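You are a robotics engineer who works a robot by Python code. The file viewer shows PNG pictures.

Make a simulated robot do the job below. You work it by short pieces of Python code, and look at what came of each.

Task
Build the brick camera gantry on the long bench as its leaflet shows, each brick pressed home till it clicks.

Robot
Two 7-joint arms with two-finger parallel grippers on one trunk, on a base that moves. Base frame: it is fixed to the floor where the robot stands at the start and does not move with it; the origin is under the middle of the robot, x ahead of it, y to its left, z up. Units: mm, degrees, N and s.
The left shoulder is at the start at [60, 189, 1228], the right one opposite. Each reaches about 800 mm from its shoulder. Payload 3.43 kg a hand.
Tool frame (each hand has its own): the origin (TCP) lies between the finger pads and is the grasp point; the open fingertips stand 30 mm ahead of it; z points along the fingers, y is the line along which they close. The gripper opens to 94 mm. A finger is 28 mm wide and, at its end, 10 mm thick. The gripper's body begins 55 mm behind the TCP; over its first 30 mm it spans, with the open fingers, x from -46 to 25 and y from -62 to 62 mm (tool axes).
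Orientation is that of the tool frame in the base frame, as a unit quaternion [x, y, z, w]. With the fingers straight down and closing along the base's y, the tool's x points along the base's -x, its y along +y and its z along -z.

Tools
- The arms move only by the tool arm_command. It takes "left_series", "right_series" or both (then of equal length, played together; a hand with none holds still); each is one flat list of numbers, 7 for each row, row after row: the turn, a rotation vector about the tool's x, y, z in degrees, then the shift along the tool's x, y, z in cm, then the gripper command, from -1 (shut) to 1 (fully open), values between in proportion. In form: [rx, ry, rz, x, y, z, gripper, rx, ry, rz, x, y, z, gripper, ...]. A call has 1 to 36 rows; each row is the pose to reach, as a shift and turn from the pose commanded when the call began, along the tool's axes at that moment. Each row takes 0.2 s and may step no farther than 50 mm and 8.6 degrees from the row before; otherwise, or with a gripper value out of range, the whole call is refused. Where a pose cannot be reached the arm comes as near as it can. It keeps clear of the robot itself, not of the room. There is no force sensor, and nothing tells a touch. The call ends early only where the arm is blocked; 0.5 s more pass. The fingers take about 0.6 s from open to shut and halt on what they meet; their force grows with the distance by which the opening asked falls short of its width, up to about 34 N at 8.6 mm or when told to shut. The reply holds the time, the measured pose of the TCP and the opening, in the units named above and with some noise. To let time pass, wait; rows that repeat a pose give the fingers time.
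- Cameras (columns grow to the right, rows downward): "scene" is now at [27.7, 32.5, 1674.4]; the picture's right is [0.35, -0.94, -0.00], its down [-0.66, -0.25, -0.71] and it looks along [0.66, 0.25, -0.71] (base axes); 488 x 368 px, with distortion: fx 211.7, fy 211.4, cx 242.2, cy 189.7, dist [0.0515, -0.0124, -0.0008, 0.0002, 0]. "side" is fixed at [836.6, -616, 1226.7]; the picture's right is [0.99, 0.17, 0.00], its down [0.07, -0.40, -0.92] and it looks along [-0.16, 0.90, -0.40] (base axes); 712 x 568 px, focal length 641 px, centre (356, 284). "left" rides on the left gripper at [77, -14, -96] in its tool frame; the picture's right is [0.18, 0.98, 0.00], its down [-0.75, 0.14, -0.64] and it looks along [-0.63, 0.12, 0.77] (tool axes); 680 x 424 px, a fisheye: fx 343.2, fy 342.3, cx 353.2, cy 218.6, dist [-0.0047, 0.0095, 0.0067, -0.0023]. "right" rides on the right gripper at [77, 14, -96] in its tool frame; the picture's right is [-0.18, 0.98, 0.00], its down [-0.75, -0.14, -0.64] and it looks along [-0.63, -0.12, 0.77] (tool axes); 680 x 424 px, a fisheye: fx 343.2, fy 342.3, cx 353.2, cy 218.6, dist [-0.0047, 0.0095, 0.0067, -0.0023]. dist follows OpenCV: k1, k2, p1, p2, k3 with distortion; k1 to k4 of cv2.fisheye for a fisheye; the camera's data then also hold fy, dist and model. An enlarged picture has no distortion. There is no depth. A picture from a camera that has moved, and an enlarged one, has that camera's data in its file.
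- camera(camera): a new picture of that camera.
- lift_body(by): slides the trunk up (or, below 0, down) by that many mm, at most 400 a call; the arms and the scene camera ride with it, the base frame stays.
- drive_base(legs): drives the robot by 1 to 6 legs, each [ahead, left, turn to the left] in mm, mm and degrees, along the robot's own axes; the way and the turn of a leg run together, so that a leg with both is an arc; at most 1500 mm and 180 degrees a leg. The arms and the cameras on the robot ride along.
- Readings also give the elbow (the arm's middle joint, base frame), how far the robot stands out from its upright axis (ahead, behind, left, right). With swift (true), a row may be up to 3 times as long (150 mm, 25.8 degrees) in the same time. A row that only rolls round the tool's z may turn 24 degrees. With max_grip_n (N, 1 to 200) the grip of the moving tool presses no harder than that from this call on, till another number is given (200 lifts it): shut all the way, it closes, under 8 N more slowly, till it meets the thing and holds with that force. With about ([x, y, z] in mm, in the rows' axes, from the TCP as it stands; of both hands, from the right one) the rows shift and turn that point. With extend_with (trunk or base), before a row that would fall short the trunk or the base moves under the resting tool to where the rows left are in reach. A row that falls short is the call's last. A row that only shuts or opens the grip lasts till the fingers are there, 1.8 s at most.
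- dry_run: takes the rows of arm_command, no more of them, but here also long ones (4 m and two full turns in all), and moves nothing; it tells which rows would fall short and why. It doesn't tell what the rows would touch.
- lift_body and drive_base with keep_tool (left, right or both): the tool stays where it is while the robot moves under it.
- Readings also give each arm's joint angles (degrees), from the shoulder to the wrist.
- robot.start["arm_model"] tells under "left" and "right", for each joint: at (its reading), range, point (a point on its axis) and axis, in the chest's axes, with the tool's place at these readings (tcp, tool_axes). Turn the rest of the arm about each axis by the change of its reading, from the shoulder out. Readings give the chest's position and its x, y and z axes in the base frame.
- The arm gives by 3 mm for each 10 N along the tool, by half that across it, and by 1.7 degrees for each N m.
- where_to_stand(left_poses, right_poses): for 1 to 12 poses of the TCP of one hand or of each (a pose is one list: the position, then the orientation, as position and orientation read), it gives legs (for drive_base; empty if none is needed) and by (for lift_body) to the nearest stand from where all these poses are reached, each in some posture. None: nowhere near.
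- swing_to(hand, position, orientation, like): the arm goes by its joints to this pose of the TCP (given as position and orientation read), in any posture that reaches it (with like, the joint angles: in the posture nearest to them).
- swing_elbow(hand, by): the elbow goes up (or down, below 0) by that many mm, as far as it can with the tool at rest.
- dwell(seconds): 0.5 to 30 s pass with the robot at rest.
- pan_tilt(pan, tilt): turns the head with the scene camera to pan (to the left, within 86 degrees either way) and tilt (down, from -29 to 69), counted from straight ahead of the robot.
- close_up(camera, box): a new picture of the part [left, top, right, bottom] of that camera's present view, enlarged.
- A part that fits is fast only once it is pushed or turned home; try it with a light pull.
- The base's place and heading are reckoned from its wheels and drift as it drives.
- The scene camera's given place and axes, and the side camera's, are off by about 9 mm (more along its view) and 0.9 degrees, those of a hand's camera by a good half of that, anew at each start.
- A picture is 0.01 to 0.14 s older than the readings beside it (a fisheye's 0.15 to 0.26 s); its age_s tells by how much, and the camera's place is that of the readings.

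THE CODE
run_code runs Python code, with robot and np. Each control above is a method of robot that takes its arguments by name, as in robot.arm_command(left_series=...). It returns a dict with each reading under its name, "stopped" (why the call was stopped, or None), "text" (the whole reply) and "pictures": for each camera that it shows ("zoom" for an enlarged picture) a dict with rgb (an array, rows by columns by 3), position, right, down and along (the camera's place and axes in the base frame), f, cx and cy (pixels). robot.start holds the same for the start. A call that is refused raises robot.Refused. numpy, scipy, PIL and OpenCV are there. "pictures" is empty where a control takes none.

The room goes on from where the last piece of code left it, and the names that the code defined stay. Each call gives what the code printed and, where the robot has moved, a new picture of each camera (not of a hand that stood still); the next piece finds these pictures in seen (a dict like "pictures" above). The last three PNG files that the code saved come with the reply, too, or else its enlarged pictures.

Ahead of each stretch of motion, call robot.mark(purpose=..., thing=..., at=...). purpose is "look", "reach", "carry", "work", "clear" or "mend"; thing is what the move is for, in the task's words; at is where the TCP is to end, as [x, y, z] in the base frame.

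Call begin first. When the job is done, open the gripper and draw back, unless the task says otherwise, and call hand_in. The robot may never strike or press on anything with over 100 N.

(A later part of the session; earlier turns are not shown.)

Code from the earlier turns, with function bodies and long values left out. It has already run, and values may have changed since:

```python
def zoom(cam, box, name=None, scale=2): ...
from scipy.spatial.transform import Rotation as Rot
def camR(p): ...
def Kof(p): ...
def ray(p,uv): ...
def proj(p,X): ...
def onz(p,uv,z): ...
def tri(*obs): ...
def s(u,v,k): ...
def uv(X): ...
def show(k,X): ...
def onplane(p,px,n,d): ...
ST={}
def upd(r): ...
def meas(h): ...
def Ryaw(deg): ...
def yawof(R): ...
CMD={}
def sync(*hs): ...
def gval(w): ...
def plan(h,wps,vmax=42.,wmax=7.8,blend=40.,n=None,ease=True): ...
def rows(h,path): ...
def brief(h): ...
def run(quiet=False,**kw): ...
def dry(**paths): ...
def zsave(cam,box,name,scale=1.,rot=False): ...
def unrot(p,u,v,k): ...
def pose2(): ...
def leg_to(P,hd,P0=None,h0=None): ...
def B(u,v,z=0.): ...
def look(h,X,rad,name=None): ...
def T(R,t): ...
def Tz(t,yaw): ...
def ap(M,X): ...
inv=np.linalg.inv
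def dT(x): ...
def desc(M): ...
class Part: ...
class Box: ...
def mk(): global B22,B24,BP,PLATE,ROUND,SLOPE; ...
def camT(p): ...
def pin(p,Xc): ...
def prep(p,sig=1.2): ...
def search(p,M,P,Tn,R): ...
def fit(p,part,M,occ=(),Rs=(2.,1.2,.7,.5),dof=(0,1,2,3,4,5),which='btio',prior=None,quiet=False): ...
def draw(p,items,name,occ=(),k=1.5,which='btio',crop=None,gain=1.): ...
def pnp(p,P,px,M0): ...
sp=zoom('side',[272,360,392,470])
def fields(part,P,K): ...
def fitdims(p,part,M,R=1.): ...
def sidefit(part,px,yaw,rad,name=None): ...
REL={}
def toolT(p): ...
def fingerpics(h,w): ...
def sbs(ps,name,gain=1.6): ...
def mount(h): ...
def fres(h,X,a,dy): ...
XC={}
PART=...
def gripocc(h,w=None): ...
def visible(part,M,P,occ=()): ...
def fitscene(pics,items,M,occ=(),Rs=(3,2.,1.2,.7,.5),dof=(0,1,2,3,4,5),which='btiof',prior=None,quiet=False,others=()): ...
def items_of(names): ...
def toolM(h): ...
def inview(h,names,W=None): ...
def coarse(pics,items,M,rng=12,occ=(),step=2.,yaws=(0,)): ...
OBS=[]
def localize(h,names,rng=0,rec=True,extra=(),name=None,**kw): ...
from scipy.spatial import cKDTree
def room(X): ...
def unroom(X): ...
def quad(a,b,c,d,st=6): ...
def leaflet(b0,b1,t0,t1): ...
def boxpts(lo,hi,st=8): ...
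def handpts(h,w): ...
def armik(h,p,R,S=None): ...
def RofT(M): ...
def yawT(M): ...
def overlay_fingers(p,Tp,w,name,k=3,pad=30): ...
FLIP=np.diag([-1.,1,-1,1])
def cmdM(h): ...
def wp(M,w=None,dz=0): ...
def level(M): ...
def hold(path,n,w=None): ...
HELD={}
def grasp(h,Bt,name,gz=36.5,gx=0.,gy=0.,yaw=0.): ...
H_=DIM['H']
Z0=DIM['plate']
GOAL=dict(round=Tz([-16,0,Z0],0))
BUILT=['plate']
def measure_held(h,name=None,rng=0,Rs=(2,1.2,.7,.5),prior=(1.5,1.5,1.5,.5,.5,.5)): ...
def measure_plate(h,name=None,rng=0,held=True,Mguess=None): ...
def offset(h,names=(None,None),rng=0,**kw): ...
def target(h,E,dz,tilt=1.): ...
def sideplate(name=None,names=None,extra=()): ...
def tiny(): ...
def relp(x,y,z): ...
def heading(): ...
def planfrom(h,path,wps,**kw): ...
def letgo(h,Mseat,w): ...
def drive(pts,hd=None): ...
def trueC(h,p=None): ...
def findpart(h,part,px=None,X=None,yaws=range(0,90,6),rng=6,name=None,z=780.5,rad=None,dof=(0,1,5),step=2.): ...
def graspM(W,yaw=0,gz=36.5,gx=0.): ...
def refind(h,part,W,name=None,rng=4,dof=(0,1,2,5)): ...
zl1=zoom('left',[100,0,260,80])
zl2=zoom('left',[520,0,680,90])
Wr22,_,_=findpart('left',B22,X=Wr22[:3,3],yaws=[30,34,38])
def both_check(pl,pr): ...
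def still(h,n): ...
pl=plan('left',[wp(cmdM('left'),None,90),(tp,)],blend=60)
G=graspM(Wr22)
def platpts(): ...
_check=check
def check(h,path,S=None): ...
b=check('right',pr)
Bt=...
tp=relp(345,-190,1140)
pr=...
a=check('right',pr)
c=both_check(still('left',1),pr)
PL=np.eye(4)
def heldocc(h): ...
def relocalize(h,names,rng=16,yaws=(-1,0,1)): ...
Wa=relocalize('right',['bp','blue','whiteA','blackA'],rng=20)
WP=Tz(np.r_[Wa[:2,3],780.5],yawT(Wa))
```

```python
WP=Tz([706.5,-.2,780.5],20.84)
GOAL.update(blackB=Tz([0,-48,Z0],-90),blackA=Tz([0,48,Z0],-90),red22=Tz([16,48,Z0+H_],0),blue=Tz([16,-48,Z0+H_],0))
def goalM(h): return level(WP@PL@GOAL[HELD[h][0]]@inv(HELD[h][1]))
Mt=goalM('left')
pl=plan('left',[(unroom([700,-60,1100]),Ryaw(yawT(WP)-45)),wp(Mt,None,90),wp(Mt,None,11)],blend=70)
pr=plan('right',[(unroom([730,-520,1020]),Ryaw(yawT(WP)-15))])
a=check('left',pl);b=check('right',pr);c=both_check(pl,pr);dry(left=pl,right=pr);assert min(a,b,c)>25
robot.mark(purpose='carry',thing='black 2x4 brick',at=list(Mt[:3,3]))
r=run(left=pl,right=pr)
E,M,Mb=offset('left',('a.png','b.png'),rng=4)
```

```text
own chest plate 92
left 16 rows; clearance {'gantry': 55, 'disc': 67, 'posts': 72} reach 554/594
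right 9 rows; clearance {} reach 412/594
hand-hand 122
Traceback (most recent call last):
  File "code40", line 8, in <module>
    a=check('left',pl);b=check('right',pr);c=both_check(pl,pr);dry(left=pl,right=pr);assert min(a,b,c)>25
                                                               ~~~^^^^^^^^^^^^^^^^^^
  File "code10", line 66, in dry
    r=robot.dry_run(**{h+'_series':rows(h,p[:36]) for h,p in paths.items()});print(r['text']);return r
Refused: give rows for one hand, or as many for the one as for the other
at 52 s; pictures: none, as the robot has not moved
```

```python
def dry(**paths):
    N=min(36,max(len(p) for p in paths.values()))
    r=robot.dry_run(**{h+'_series':rows(h,(p+[p[-1]]*N)[:N]) for h,p in paths.items()});print(r['text']);return 'every row is in reach' in r['text']
assert dry(left=pl,right=pr)
robot.mark(purpose='carry',thing='black 2x4 brick',at=list(Mt[:3,3]))
r=run(left=pl,right=pr)
E,M,Mb=offset('left',('a.png','b.png'),rng=4)
```

```text
every row is in reach
left pos [722.2 -42.3 832.9] yaw -69.22 w 62.5 | meas-cmd [-1.07  1.43 -1.27] rot [ 0.07  0.09 -0.07] | q [-58.4, 99.6, -1.0, 57.3, 0.0, 24.0, -31.7] chest z 1356.1 t 56.5
right pos [ 872.4 -229.9 1020.7] yaw 5.96 w 31.0 | meas-cmd [-0.39 -0.03  0.7 ] rot [-0.02  0.34  0.12] | q [37.1, 49.2, 22.1, 93.2, -0.8, 15.6, -21.4] chest z 1356.1 t 56.5
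  fit n 581 of 665 med 0.048 inl 0.93 sd [0.12 0.11 0.15 0.28 0.16 0.18]
  held blackB in tool [-0.79 -0.02 35.83 -0.41 -0.49 -0.18]
  fit n 2354 of 2421 med 0.084 inl 0.87 sd [0.04 0.03 0.1  0.13 0.13 0.04]
  plate in base [707.02   2.72 780.42  -0.23   0.22  20.56]
  OFFSET from goal [ 0.29 -1.73 10.15  0.56 -0.17  0.4 ]
at 57 s; pictures: scene, right, left, side, a.png, b.png
```

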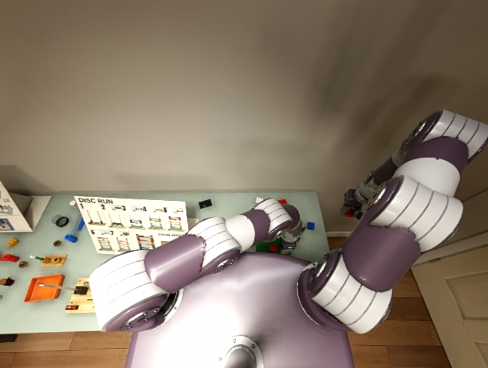

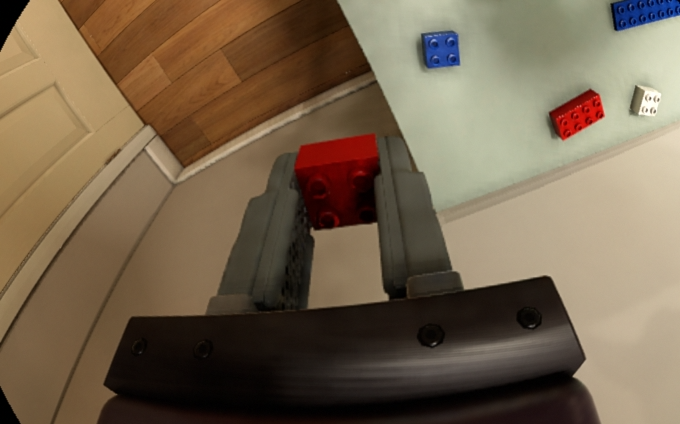

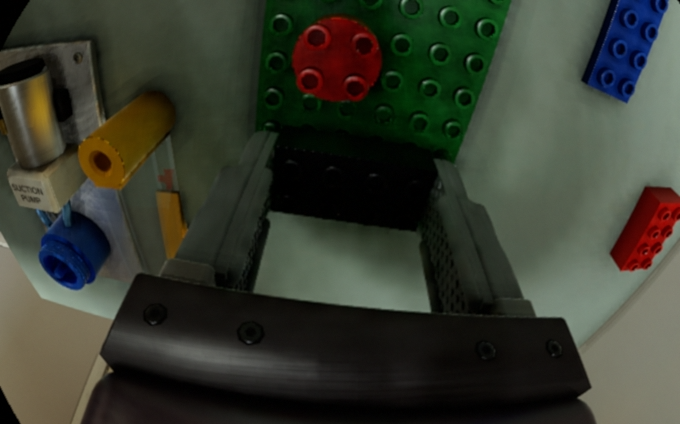

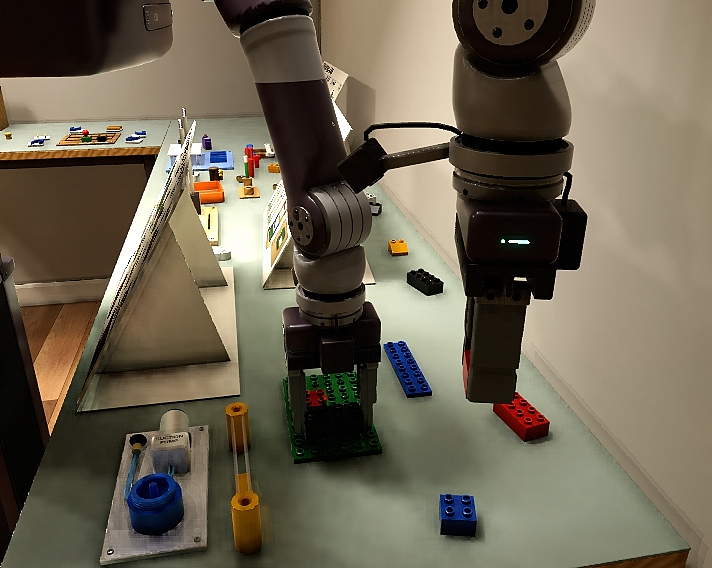

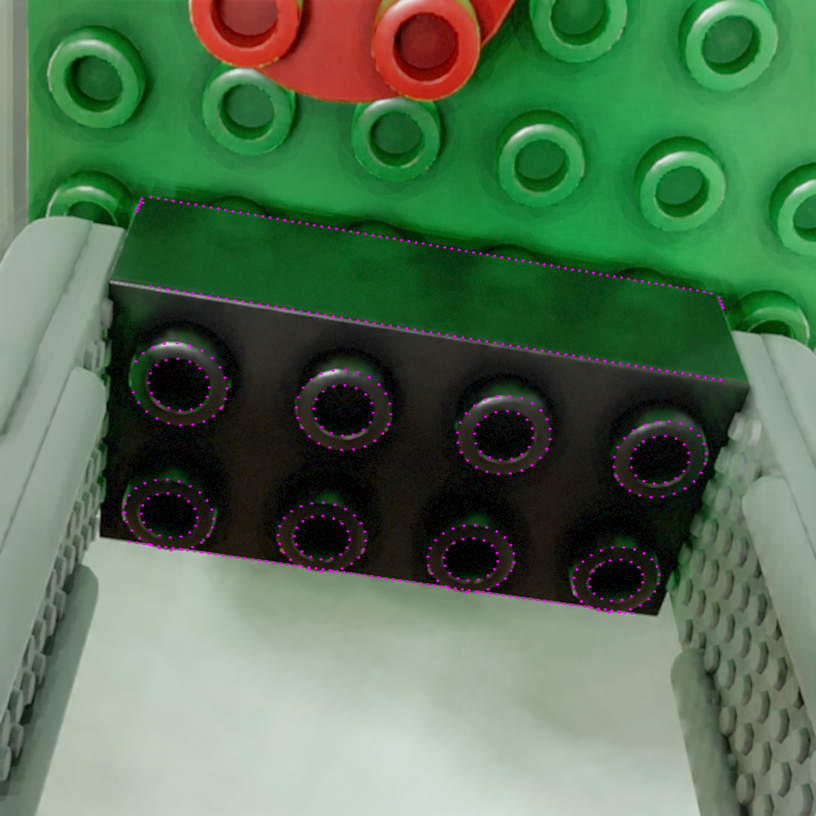

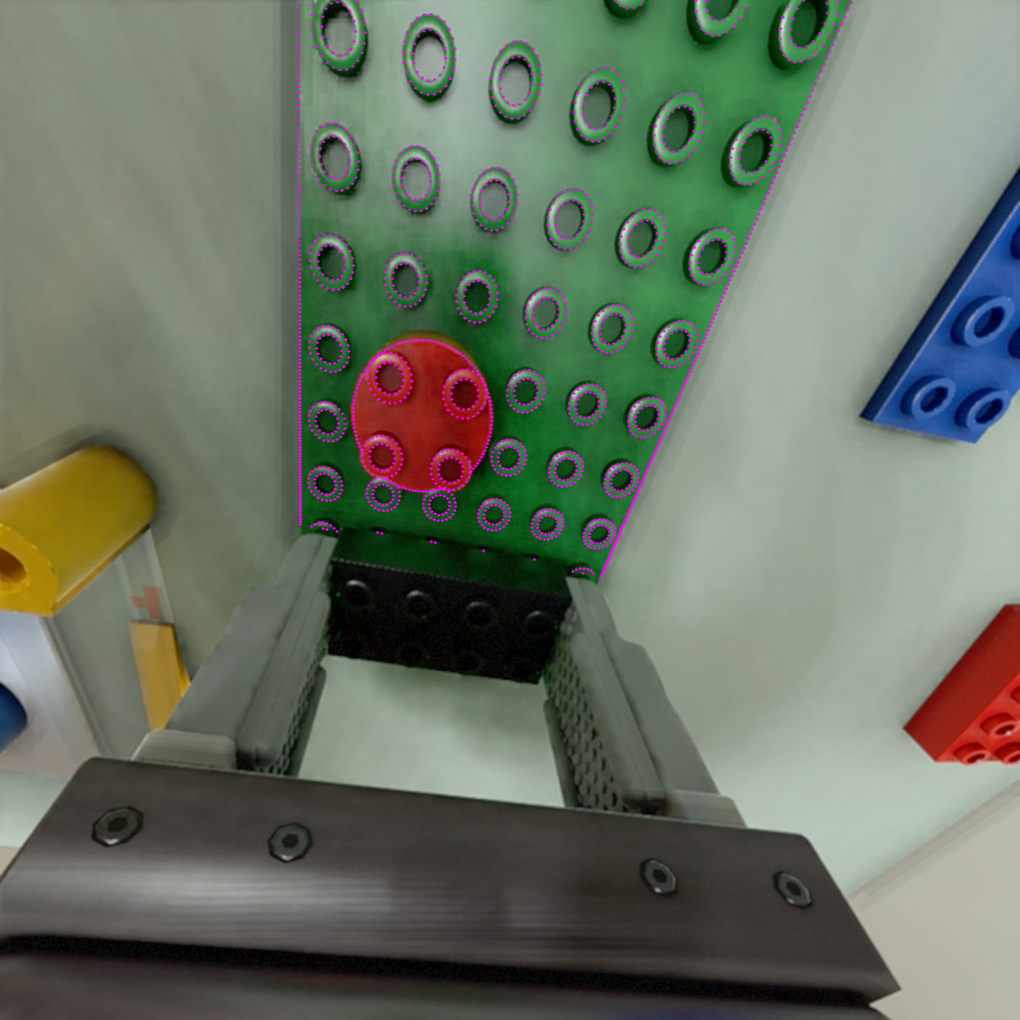

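```python
TH=dict(round='red round brick',blackA='black 2x4 brick',blackB='black 2x4 brick',red22='red 2x2 brick',blue='blue 2x2 brick',orangeA='orange slope brick',orangeB='orange slope brick',whiteA='white 2x2 brick',whiteB='white 2x2 brick',bp='blue 2x8 plate',red24='red 2x4 brick',bslope='black slope brick')
SEAT={}
def lineup(h,E,tol=.65):
    for i in range(3):
        d=desc(E)
        if np.hypot(d[0],d[1])<tol and abs(d[5])<.8 and d[2]<7.5: return E
        run(**{h:plan(h,[wp(target(h,E,5.6,.6))],n=3 if d[2]>8 else 2)},quiet=True);E,M,Mb=offset(h)
    return E
def press(h,E,over=7.,name=None):
    robot.mark(purpose='work',thing=TH[HELD[h][0]],at=list(goalM(h)[:3,3]))
    Ms=target(h,E,0,.5);SEAT[h]=Ms
    r=run(**{h:plan(h,[wp(Ms,None,3.5),wp(Ms,None,-over)],vmax=3.6,blend=1,ease=False)})
    return offset(h,(name,None))[0]
def pull(h,up=2.5):
    M0,_=sideplate()
    run(**{h:plan(h,[wp(SEAT[h],None,up)],n=2,ease=False)})
    E=offset(h)[0];M1,_=sideplate();print('  plate rose',desc(inv(M0)@M1));return E
E=lineup('left',E)
d=desc(E);assert np.hypot(d[0],d[1])<.8
E=press('left',E,8.,'a.png')
```

```text
fit n 580 of 663 med 0.051 inl 0.94 sd [0.11 0.11 0.15 0.29 0.16 0.18]
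  held blackB in tool [-0.84 -0.04 35.89 -0.39 -0.55 -0.16]
  fit n 2319 of 2395 med 0.086 inl 0.87 sd [0.04 0.03 0.11 0.14 0.13 0.04]
  plate in base [707.21   0.63 778.83  -0.22   0.2   20.69]
  OFFSET from goal [-1.24  0.08  7.2   0.45 -0.14 -0.17]
  fit n 552 of 664 med 0.050 inl 0.94 sd [0.12 0.11 0.15 0.29 0.15 0.18]
  held blackB in tool [-0.82 -0.08 35.86 -0.29 -0.54 -0.1 ]
  fit n 2293 of 2368 med 0.091 inl 0.87 sd [0.04 0.03 0.11 0.14 0.13 0.04]
  plate in base [707.93   1.28 780.28  -0.3    0.15  20.56]
  OFFSET from goal [-0.71 -0.64  5.91  0.38 -0.15 -0.19]
  fit n 548 of 663 med 0.052 inl 0.93 sd [0.12 0.11 0.15 0.29 0.16 0.18]
  held blackB in tool [-0.83 -0.1  35.88 -0.25 -0.56 -0.08]
  fit n 2311 of 2362 med 0.086 inl 0.87 sd [0.03 0.03 0.11 0.14 0.13 0.04]
  plate in base [708.61   2.07 780.56  -0.28   0.19  20.63]
  OFFSET from goal [ 0.21 -0.18  4.24 -0.26 -0.08 -0.18]
left pos [725.6 -42.  827.1] yaw -69.64 w 62.5 | meas-cmd [-0.95  2.31 11.63] rot [-0.1  -0.04 -0.63] | q [-58.1, 101.7, -1.8, 54.6, 1.0, 25.8, -33.4] chest z 1356.1 t 59.0
  fit n 561 of 664 med 0.053 inl 0.94 sd [0.12 0.11 0.16 0.29 0.16 0.19]
  held blackB in tool [-0.84 -0.11 35.88 -0.25 -0.56 -0.07]
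  fit n 2297 of 2364 med 0.086 inl 0.88 sd [0.03 0.03 0.11 0.14 0.13 0.04]
  plate in base [707.81   1.93 780.35  -0.24   0.22  20.65]
  OFFSET from goal [ 0.13  0.57  4.37 -0.23 -0.11 -0.21]
at 59 s; pictures: scene, left, side, a.png
```

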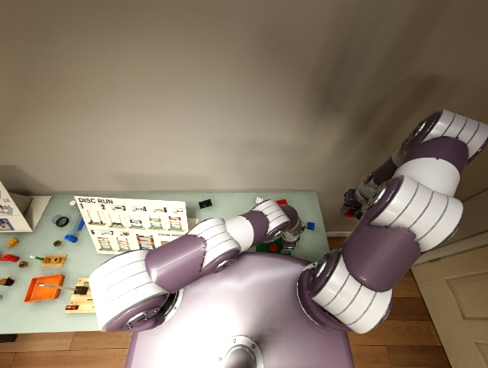

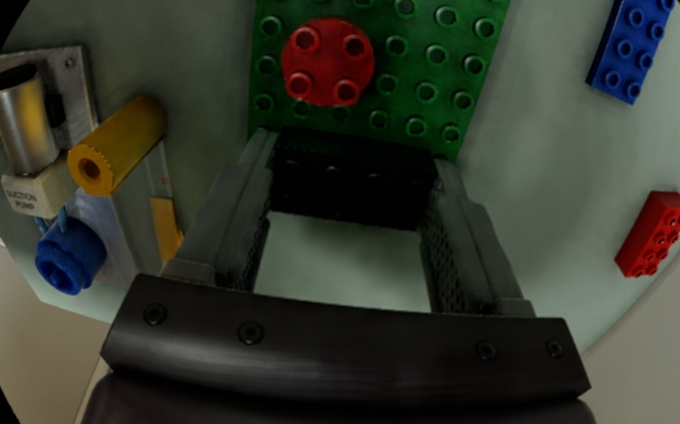

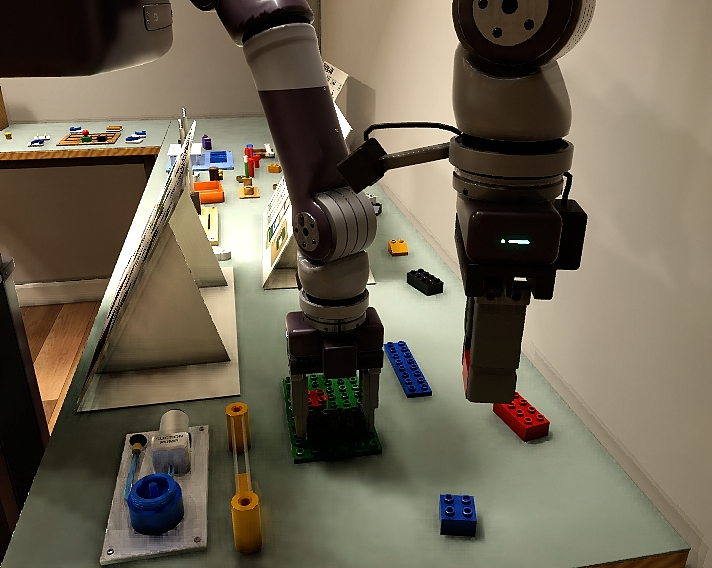

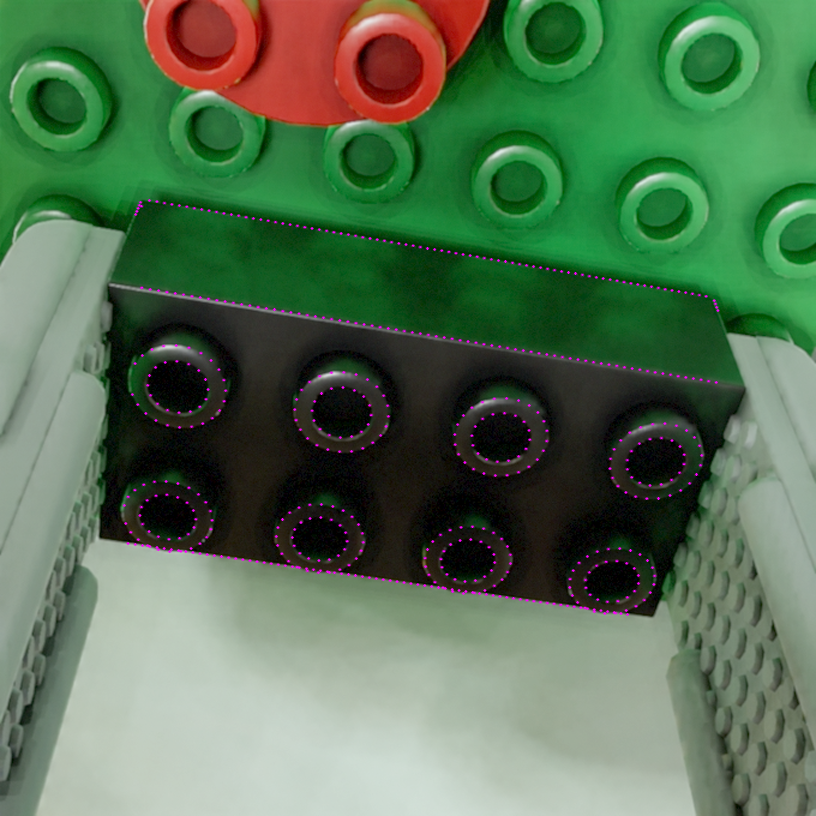

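```python
def sideheld(h,E,name=None,dof=(0,1,5)):
    n=HELD[h][0];Mp,_=sideplate();pt=PART[n];Mo=Mp@GOAL[n]@E
    p=look('side',ap(camT(sp)@Mo,[0,0,8]),58);Tl=Mo@inv(HELD[h][1]);oc=[(b,Tl) for b,_ in gripocc(h,ST[h+'_width']+1)]
    Mp,_=fitscene([p],items_of(BUILT),Mp,oc+[(pt,Mo)],Rs=(1,.6,.5),dof=(0,1,5))
    Mo=Mp@GOAL[n]@E;Mo,_=fitscene([p],[(pt,np.eye(4))],Mo,oc+[(a,Mp@b) for a,b in items_of(BUILT)],Rs=(1.5,.8,.5),dof=dof)
    E2=inv(GOAL[n])@inv(Mp)@Mo;print('  side OFFSET',desc(E2))
    if name: draw(p,[(pt,Mo)]+[(a,Mp@b) for a,b in items_of(BUILT)],name,oc,k=1.5,gain=2)
    return E2
E2=sideheld('left',E,'a.png')
```

```text
side: plate moved [ 0.37 -0.16 -0.67  0.05 -0.01 -0.08] inl 0.76
  fit n 1462 of 1519 med 0.079 inl 0.88 sd [0.04 0.05 0.04]
  fit n 590 of 649 med 0.072 inl 0.92 sd [0.04 0.04 0.11]
  side OFFSET [-0.31  0.68  4.37 -0.23 -0.11 -0.69]
at 59 s; pictures: a.png
```

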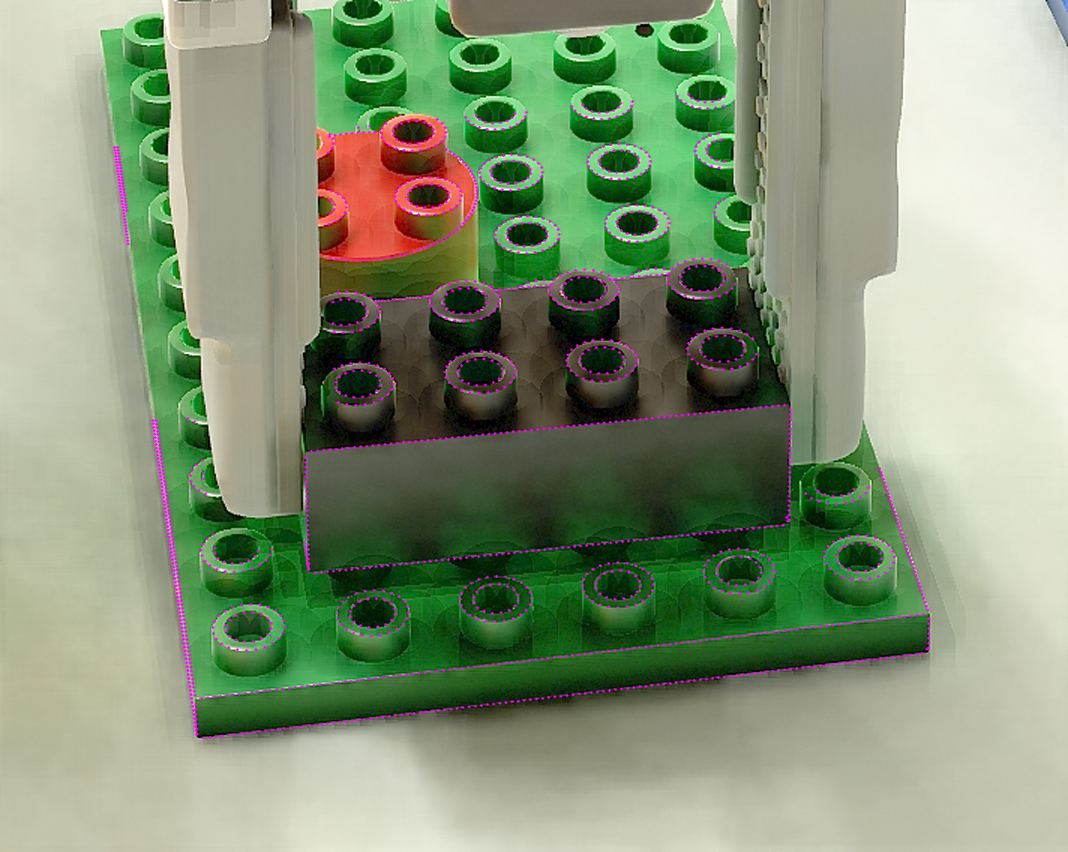

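```python
def blendE(E,E2): d=(desc(E)+desc(E2))/2;return T(Rot.from_euler('xyz',d[3:],degrees=True),d[:3])
robot.mark(purpose='mend',thing='black 2x4 brick',at=list(goalM('left')[:3,3]))
h='left';Bt=HELD[h][1]
Mfree=SEAT[h].copy();Mfree[2,3]+=4.6
Mfree=Mfree@Bt@Tz([0.1,-.55,0],.4)@inv(Bt)
r=run(left=plan(h,[wp(Mfree)],n=3,ease=False))
E,M,Mb=offset(h);E2=sideheld(h,E);tiny()
```

```text
left pos [723.8 -42.6 841.9] yaw -69.06 w 62.5 | meas-cmd [-2.27  2.01 13.83] rot [-0.16 -0.13 -0.45] | q [-58.1, 98.0, -0.7, 58.4, 1.1, 24.7, -33.0] chest z 1356.1 t 59.9
  fit n 535 of 665 med 0.080 inl 0.86 sd [0.13 0.13 0.17 0.34 0.17 0.22]
  held blackB in tool [-0.73 -0.13 35.99 -0.07  0.6   0.07]
  fit n 2406 of 2462 med 0.092 inl 0.86 sd [0.04 0.03 0.11 0.14 0.14 0.04]
  plate in base [706.7    0.96 783.71  -0.28   0.18  20.72]
  OFFSET from goal [-0.45 -0.01 15.68 -0.38  0.99  0.14]
  side: plate moved [ 0.35 -0.35 -0.54  0.05 -0.   -0.08] inl 0.82
  fit n 1985 of 2060 med 0.062 inl 0.90 sd [0.03 0.04 0.03]
  fit n 347 of 656 med 0.195 inl 0.60 sd [0.07 0.05 0.17]
  side OFFSET [-0.18 -0.06 15.67 -0.38  0.99  0.03]
at 60 s; pictures: scene, left, side, z.png
```

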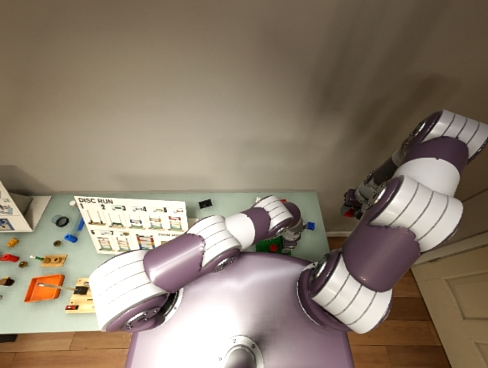

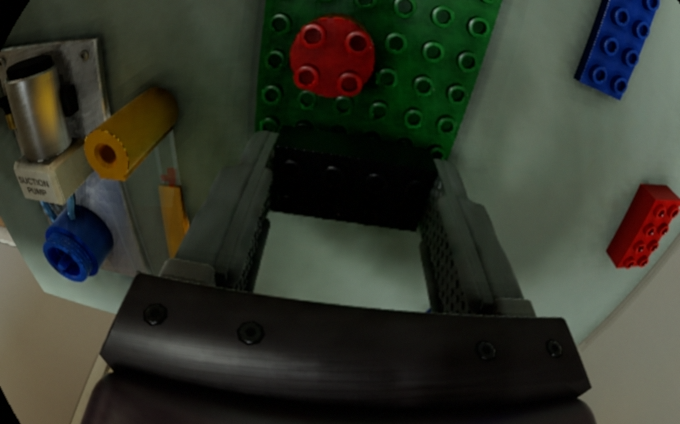

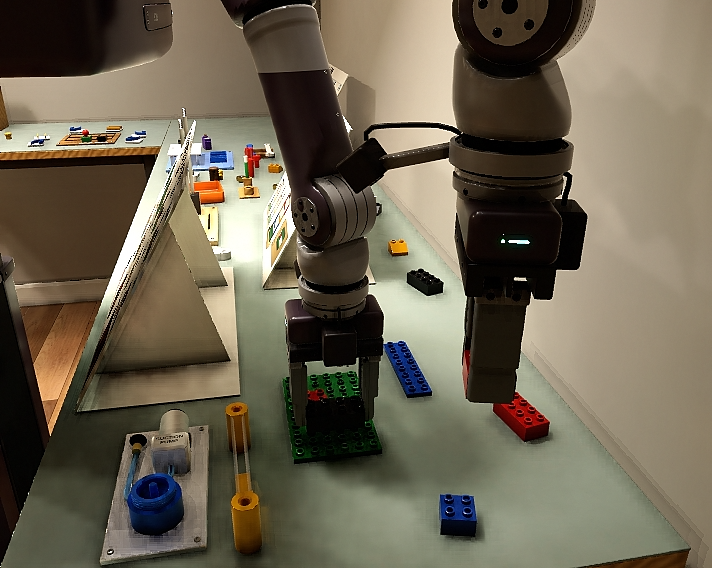

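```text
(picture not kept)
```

```python
print(r['text'])
def extra(r):
    for l in r['text'].split('\n'):
        if not any(l.startswith(k) for k in('time','left_','right_','trunk travel','robot x','stands out','chest','head pan','left joints','right joints')): print('  NOTE:',l)
_run=run
def run(**kw):
    r=_run(**kw);extra(r);return r
sync('left')
HELD[h]=(HELD[h][0],HELD[h][1])
E=blendE(E,E2)
r=run(left=plan(h,[wp(target(h,E,5.2,0.))],n=4))
E,M,Mb=offset(h);E2=sideheld(h,E);tiny()
```

```text
time: 59.9
left_position: [723.8, -42.6, 841.9]
left_orientation: [0.567, 0.824, -0.004, -0.004]
left_width: 62.5
left_joint angles: [-58.1, 98.0, -0.7, 58.4, 1.1, 24.7, -33.0]
left_elbow: [608.8, 50.9, 1277.7]
right_position: [872.4, -229.9, 1020.7]
right_orientation: [-0.053, 0.999, 0.0, -0.003]
right_width: 31.0
right_joint angles: [37.1, 49.2, 22.1, 93.2, -0.7, 15.7, -21.4]
right_elbow: [768.4, -198.8, 1478.9]
left joints allow a turn about the tool's z of: [140.0, -200.0]
trunk travel left (down, up): [-931.0, 59.0]
robot x, y, heading: [378.3, 34.7, 21.1]
stands out: [423.0, 260.0, 276.0, 478.0]
chest position: [378.7, 31.8, 1356.1]
chest axes: [[0.9339, 0.3576, -0.0014], [-0.3576, 0.9339, 0.0022], [0.0021, -0.0015, 1.0]]
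head pan, tilt: [0.1, 59.9]
left pos [724.  -43.5 830.6] yaw -69.06 w 62.5 | meas-cmd [ 0.07 -0.56 -0.83] rot [0.29 0.22 0.08] | q [-58.2, 100.8, -1.4, 55.2, 1.1, 25.9, -32.8] chest z 1356.1 t 60.9
  fit n 568 of 664 med 0.048 inl 0.93 sd [0.12 0.11 0.15 0.28 0.16 0.18]
  held blackB in tool [-0.78 -0.05 35.84 -0.37 -0.48 -0.17]
  fit n 2354 of 2423 med 0.092 inl 0.86 sd [0.04 0.03 0.11 0.13 0.14 0.04]
  plate in base [706.72   0.95 779.34  -0.13   0.16  20.72]
  OFFSET from goal [ 0.21 -0.12  9.01 -0.21  0.11  0.39]
  side: plate moved [ 0.36 -0.25 -0.61  0.05 -0.   -0.08] inl 0.77
  fit n 1648 of 1713 med 0.071 inl 0.91 sd [0.04 0.05 0.04]
  fit n 605 of 665 med 0.101 inl 0.89 sd [0.04 0.04 0.13]
  side OFFSET [ 1.81 -0.39  9.01 -0.21  0.11 -0.27]
at 61 s; pictures: scene, left, side, z.png
```

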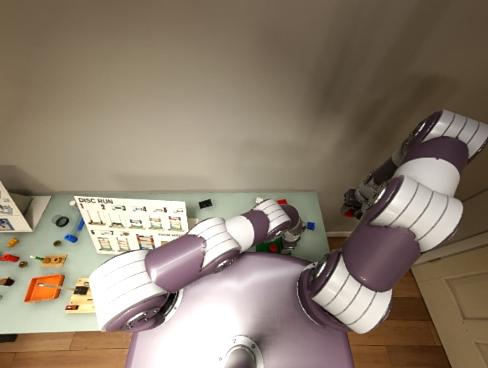

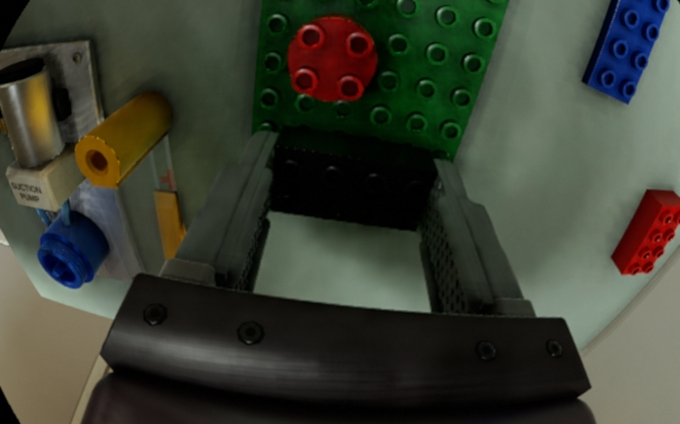

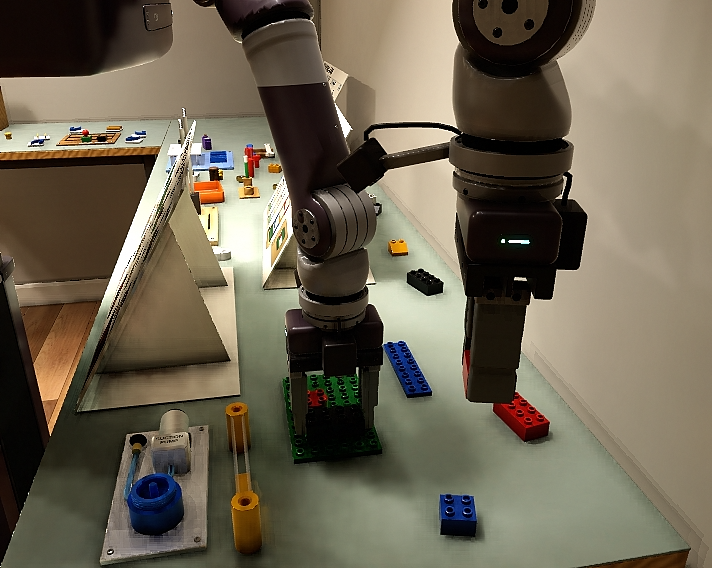

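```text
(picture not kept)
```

```python
E,M,Mb=offset(h);print(desc(OBS[-1]['toolc']))
upd(robot.dwell(seconds=0.5));brief(h)
E,M,Mb=offset(h);print(desc(OBS[-1]['toolc']));E2=sideheld(h,E);tiny()
```

```text
fit n 580 of 664 med 0.049 inl 0.93 sd [0.12 0.11 0.16 0.28 0.16 0.18]
  held blackB in tool [-0.77 -0.06 35.83 -0.34 -0.49 -0.15]
  fit n 2356 of 2423 med 0.091 inl 0.86 sd [0.04 0.03 0.11 0.13 0.14 0.04]
  plate in base [706.72   0.95 779.34  -0.13   0.16  20.72]
  OFFSET from goal [ 0.2  -0.13  9.02 -0.23  0.11  0.37]
[ 724.44  -44.07  831.21 -179.3    -0.32  110.89]
left pos [724.2 -43.8 830.8] yaw -68.97 w 62.5 | meas-cmd [ 0.27 -0.86 -0.63] rot [0.23 0.12 0.18] | q [-58.2, 100.8, -1.4, 55.3, 1.1, 25.8, -32.9] chest z 1356.1 t 61.4
  fit n 573 of 663 med 0.048 inl 0.94 sd [0.12 0.11 0.16 0.28 0.16 0.18]
  held blackB in tool [-0.78 -0.05 35.83 -0.38 -0.49 -0.16]
  fit n 2338 of 2410 med 0.089 inl 0.87 sd [0.03 0.03 0.1  0.13 0.13 0.04]
  plate in base [706.75   1.25 780.43  -0.15   0.13  20.81]
  OFFSET from goal [ 0.89 -0.2   8.1  -0.16  0.03  0.38]
[ 724.61  -44.23  831.48 -179.32   -0.27  110.89]
  side: plate moved [ 0.35 -0.35 -0.53  0.05 -0.   -0.09] inl 0.77
  fit n 1593 of 1635 med 0.072 inl 0.91 sd [0.04 0.04 0.04]
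  fit n 598 of 651 med 0.083 inl 0.89 sd [0.04 0.04 0.12]
  side OFFSET [ 0.57 -0.06  8.1  -0.16  0.03 -0.32]
at 61 s; pictures: scene, side, z.png
```

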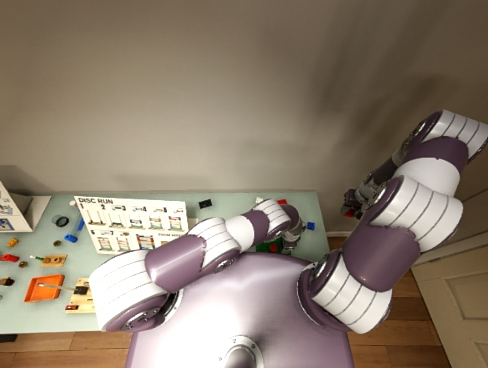

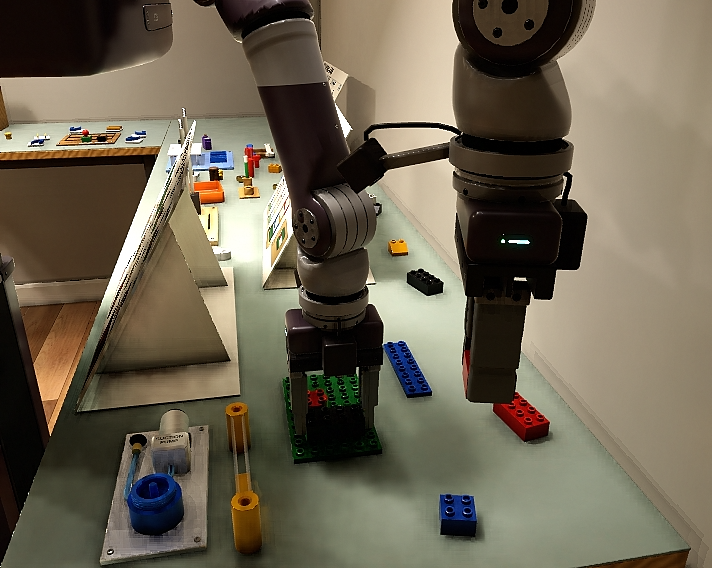

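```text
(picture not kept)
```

```python
def settle(): upd(robot.dwell(seconds=0.5))
def fused(h,name=None,side=True,rng=0,verbose=False):
    import io,contextlib
    n=HELD[h][0];pt=PART[n];buf=io.StringIO()
    with contextlib.redirect_stdout(buf):
        Mb,p=measure_held(h,name);M,pics=measure_plate(h,None,rng)
        oc=gripocc(h,ST[h+'_width']+2);Mb,m1=fitscene([p],[(pt,np.eye(4))],Mb,oc,Rs=(.6,.5))
    E1=inv(GOAL[n])@inv(M)@Mb;E=E1;txt='  hand %s'%desc(E1)
    if side:
      try:
        with contextlib.redirect_stdout(buf):
            Mp,_=sideplate();Mo=Mp@GOAL[n]@E1;ps=look('side',ap(camT(sp)@Mo,[0,0,8]),max(58,pt.b+15));Tl=Mo@inv(HELD[h][1]);oc=[(b,Tl) for b,_ in gripocc(h,ST[h+'_width']+1)]
            Mp=T(sp['M'][:3,:3],Mp[:3,3])@Tz([0,0,0],desc(inv(sp['M'])@Mp)[5])
            Mp,_=fitscene([ps],items_of(BUILT),Mp,oc+[(pt,Mo)],Rs=(1,.6,.5),dof=(0,1,5))
            Mo=Mp@GOAL[n]@E1;Mo,m2=fitscene([ps],[(pt,np.eye(4))],Mo,oc+[(a,Mp@b) for a,b in items_of(BUILT)],Rs=(1.2,.7,.5),prior=[.3]*6)
        E2=inv(GOAL[n])@inv(Mp)@Mo
        soft=lambda L:np.linalg.inv(np.linalg.inv(L+np.eye(6)*1e-3)+np.diag([.06,.06,.08,.1,.1,.05])**2)
        L1,L2=soft(m1['info']),soft(m2['info'])
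        if m2['inl']>.65:
            x=np.linalg.solve(L1+L2,L1@desc(E1)+L2@desc(E2));E=T(Rot.from_euler('xyz',x[3:],degrees=True),x[:3])
        txt+=' side %s inl %.2f'%(desc(E2),m2['inl'])
      except Exception as e: txt+=' side failed'
    print(txt,'inl %.2f'%m1['inl']);print('  FUSED',desc(E),'| in tool',desc(HELD[h][1]@FLIP))
    if verbose: print(buf.getvalue())
    global LASTM;LASTM=M
    return E
E=fused(h)
Ms=target(h,E,0,.3);SEAT[h]=Ms
robot.mark(purpose='work',thing='black 2x4 brick',at=list(goalM('left')[:3,3]))
r=run(left=plan(h,[wp(Ms,None,6),wp(Ms,None,2.5)],vmax=2,blend=.5,ease=False));settle()
E=fused(h);tiny()
```

```text
hand [ 0.89 -0.19  8.1  -0.16  0.03  0.38] side [ 0.5  -0.23  8.14 -0.57  0.35  0.18] inl 0.92 inl 0.93
  FUSED [ 0.76 -0.29  8.26 -0.51  0.18  0.2 ] | in tool [-0.78 -0.05 35.83 -0.36 -0.49 -0.15]
left pos [724.4 -42.6 829.5] yaw -68.97 w 62.5 | meas-cmd [ 0.51 -0.41  3.83] rot [0.22 0.29 0.37] | q [-58.2, 101.3, -1.5, 54.7, 1.1, 26.0, -32.8] chest z 1356.1 t 62.1
  NOTE: left hand out of reach, approached as far as the arm can: row 3 (row 3: the arm would meet the robot's body; short by 4.0 mm and 0.0 degrees)
  hand [ 0.98 -0.21  6.13 -0.23 -0.05  0.32] side [ 0.67 -0.33  6.18 -0.62  0.3   0.26] inl 0.91 inl 0.92
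  FUSED [ 0.86 -0.32  6.25 -0.5   0.11  0.17] | in tool [-0.81 -0.07 35.86 -0.3  -0.53 -0.11]
at 63 s; pictures: scene, side, z.png
```

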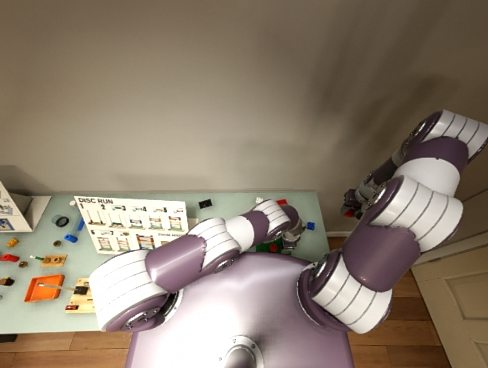

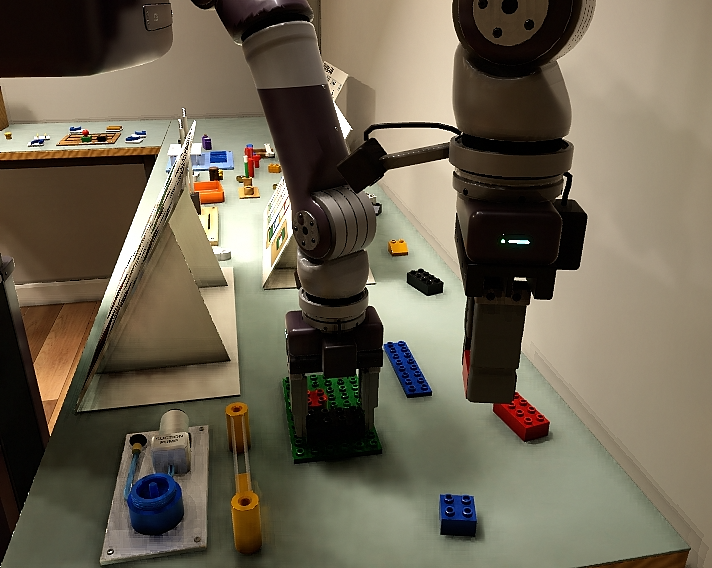

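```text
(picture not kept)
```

```python
robot.mark(purpose='mend',thing='black 2x4 brick',at=list(meas('left')[0]))
r=upd(robot.lift_body(by=-45,keep_tool='left'));extra(r);settle();sync();brief('left')
E=fused(h)
Ms=target(h,E,0,.3)
dry(left=plan(h,[wp(Ms,None,6),wp(Ms,None,-14)],vmax=4,blend=.5,ease=False));tiny()
```

```text
left pos [724.6 -42.6 829.2] yaw -68.97 w 62.5 | meas-cmd [0. 0. 0.] rot [0. 0. 0.] | q [-58.2, 94.0, -4.1, 67.2, 1.2, 23.3, -33.0] chest z 1315.7 t 64.5
  hand [ 1.1   0.08  5.83 -0.15 -0.02  0.37] side [ 0.66 -0.12  5.88 -0.66  0.27  0.26] inl 0.93 inl 0.97
  FUSED [ 0.95 -0.09  6.01 -0.53  0.11  0.15] | in tool [-0.83 -0.06 35.89 -0.34 -0.56 -0.13]
every row is in reach
at 65 s; pictures: scene, right, side, z.png
```

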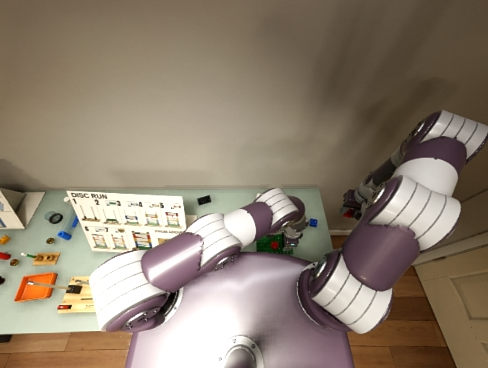

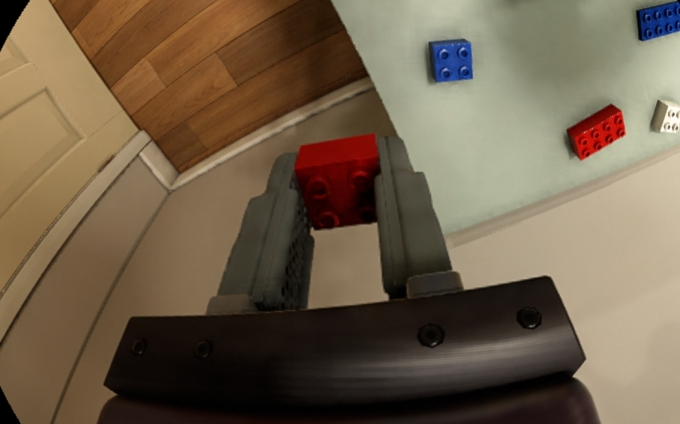

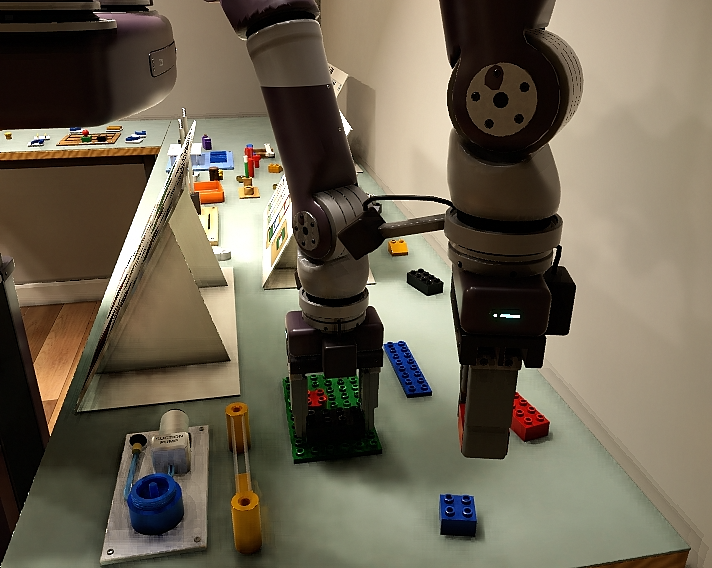

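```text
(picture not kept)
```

```python
SEAT[h]=Ms
robot.mark(purpose='work',thing='black 2x4 brick',at=list(goalM('left')[:3,3]))
r=run(left=plan(h,[wp(Ms,None,5.5),wp(Ms,None,2.5)],vmax=1.6,blend=.3,ease=False));settle()
E=fused(h);tiny()
```

```text
left pos [725.  -43.1 826.7] yaw -69.73 w 62.5 | meas-cmd [ 0.72 -1.38  1.02] rot [-0.07 -0.09 -0.61] | q [-58.2, 94.4, -4.0, 66.8, 0.4, 23.2, -32.8] chest z 1315.8 t 65.2
  hand [ 0.16  0.78  3.85  0.02  0.01 -0.25] side [-0.33  0.01  3.18 -0.25  0.24  0.08] inl 0.91 inl 0.96
  FUSED [ 0.22  0.38  3.64 -0.06  0.1  -0.4 ] | in tool [-0.86 -0.08 35.9  -0.3  -0.59 -0.1 ]
at 66 s; pictures: scene, side, z.png
```

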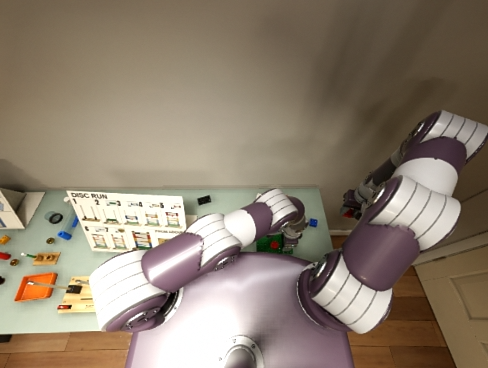

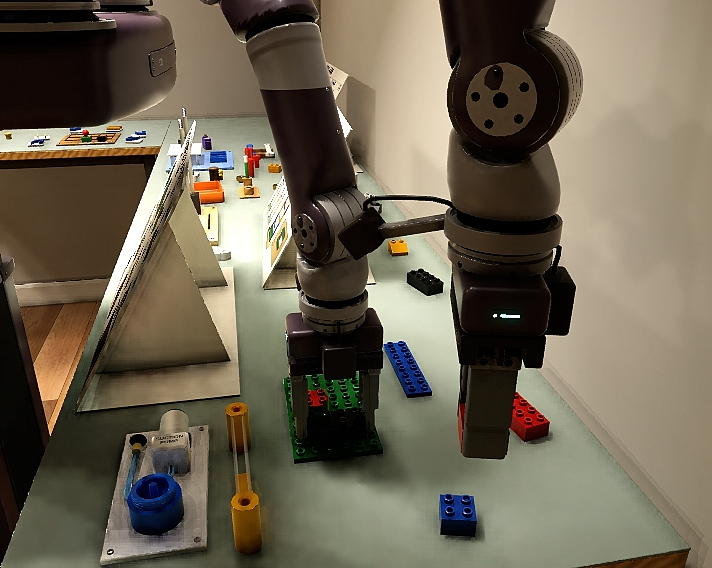

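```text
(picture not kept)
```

```python
r=run(left=plan(h,[wp(Ms,None,-7.5)],vmax=3.5,ease=False));settle()
E=fused(h,'a.png')
```

```text
left pos [724.8 -43.5 822.5] yaw -69.64 w 62.5 | meas-cmd [ 0.52 -1.78  6.82] rot [ 0.35 -0.1  -0.52] | q [-58.3, 95.8, -4.4, 64.8, 0.1, 24.3, -32.4] chest z 1315.7 t 66.7
  hand [ 0.4   0.09 -0.12  0.23 -0.1   0.08] side [ 0.08 -0.03  0.12 -0.09  0.23  0.11] inl 0.91 inl 0.96
  FUSED [ 0.23  0.    0.12  0.04  0.03 -0.01] | in tool [-0.95 -0.09 35.81 -0.34 -0.78 -0.03]
at 67 s; pictures: scene, left, side, a.png
```

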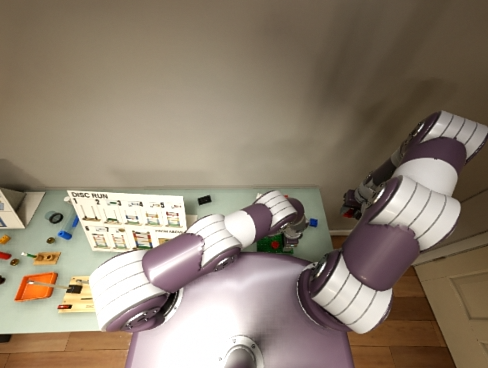

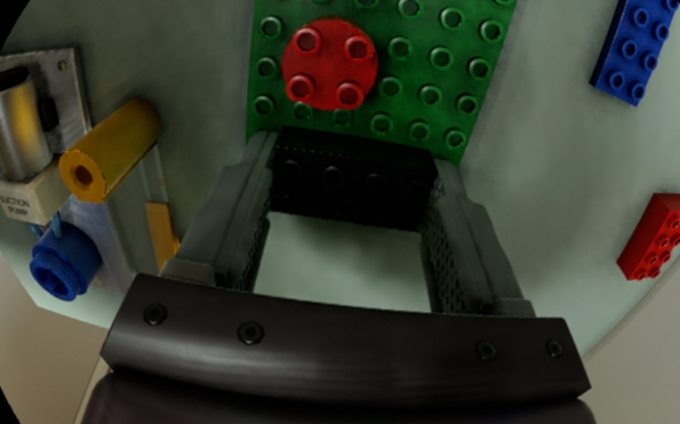

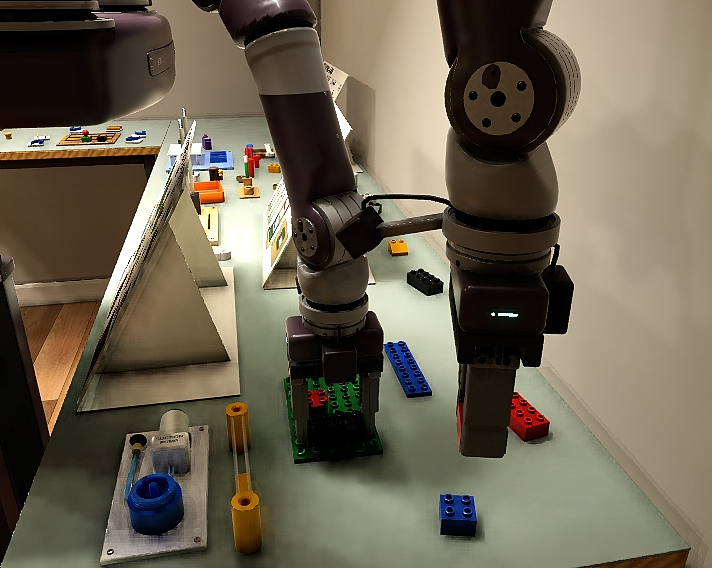

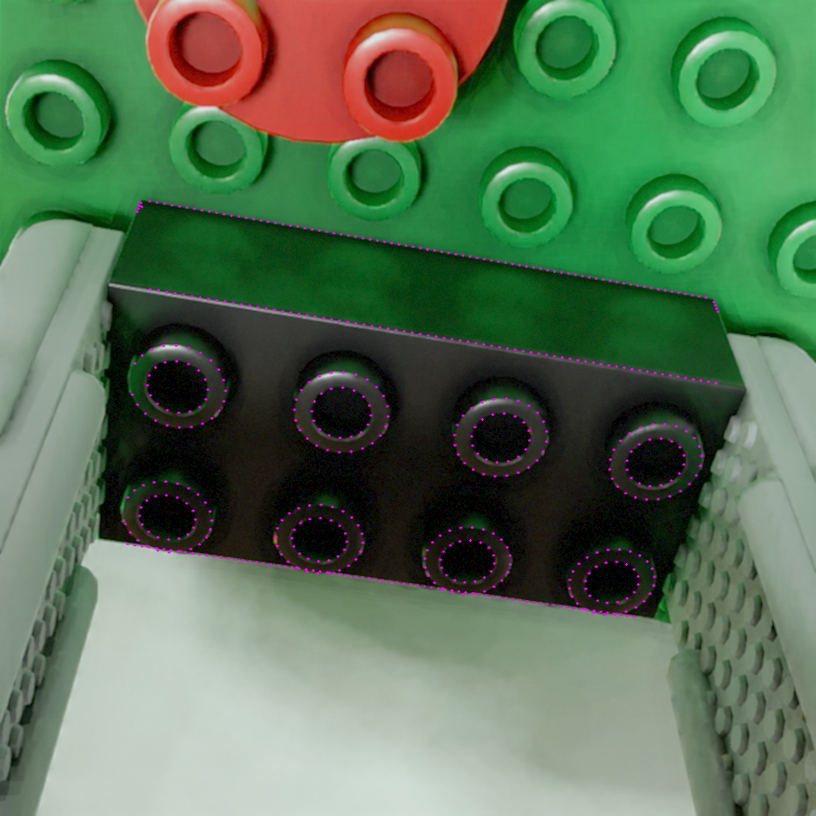

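```python
def pull(h,up=2.5):
    z0=meas(h)[0][2];M0,_=sideplate()
    run(**{h:plan(h,[wp(SEAT[h],None,up)],n=2,ease=False)},quiet=True);settle()
    E=fused(h);M1,_=sideplate();d=desc(inv(M0)@M1);print('  hand rose %.1f, plate rose'%(meas(h)[0][2]-z0),d);return E,d
E,d=pull(h)
assert abs(desc(E)[2])<.5
pl=letgo(h,SEAT[h],76)
Wk=WP@REL['blackA'];G=graspM(Wk);print('black a',room(G[:3,3]),yawT(Wk)-yawT(WP))
pl=planfrom(h,pl,[wp(SEAT[h],80,70),(unroom([790,-60,930]),Ryaw(yawT(WP)-10),84),wp(G,84,80),wp(G,84,38)],blend=60)
a=check(h,pl);c=both_check(pl,still('right',1));dry(left=pl);tiny()
```

```text
side: plate moved [ 1.59 -0.8  -0.51  0.03 -0.04 -0.46] inl 0.74
  hand [ 0.4   0.08 -0.13  0.23 -0.14  0.1 ] side [ 0.28 -0.07  0.27 -0.05  0.13  0.09] inl 0.92 inl 0.96
  FUSED [ 0.23 -0.02  0.13  0.04 -0.03 -0.  ] | in tool [-0.96 -0.09 35.8  -0.34 -0.81 -0.04]
  side: plate moved [ 0.38 -0.73  1.88 -0.11 -0.16 -0.45] inl 0.73
  hand rose 2.8, plate rose [-1.21  0.06  2.4  -0.14 -0.12  0.02]
black a [869.3   84.87 817.  ] 18.12789263091905
left 21 rows; clearance {'gantry': 49, 'disc': 36, 'wall': 7, 'posts': 50} reach 536/594
hand-hand 121
every row is in reach
at 69 s; pictures: scene, side, z.png
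```

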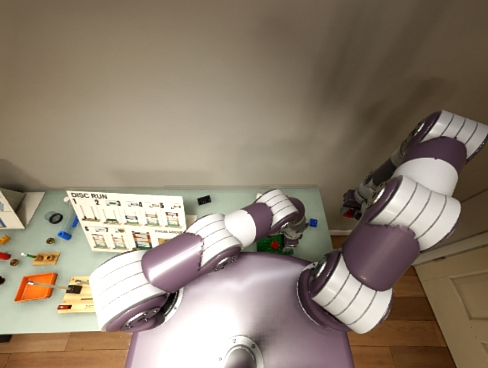

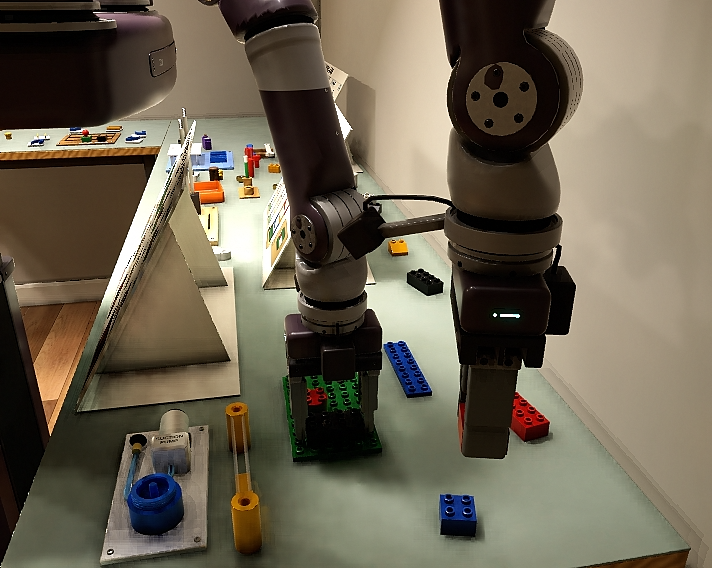

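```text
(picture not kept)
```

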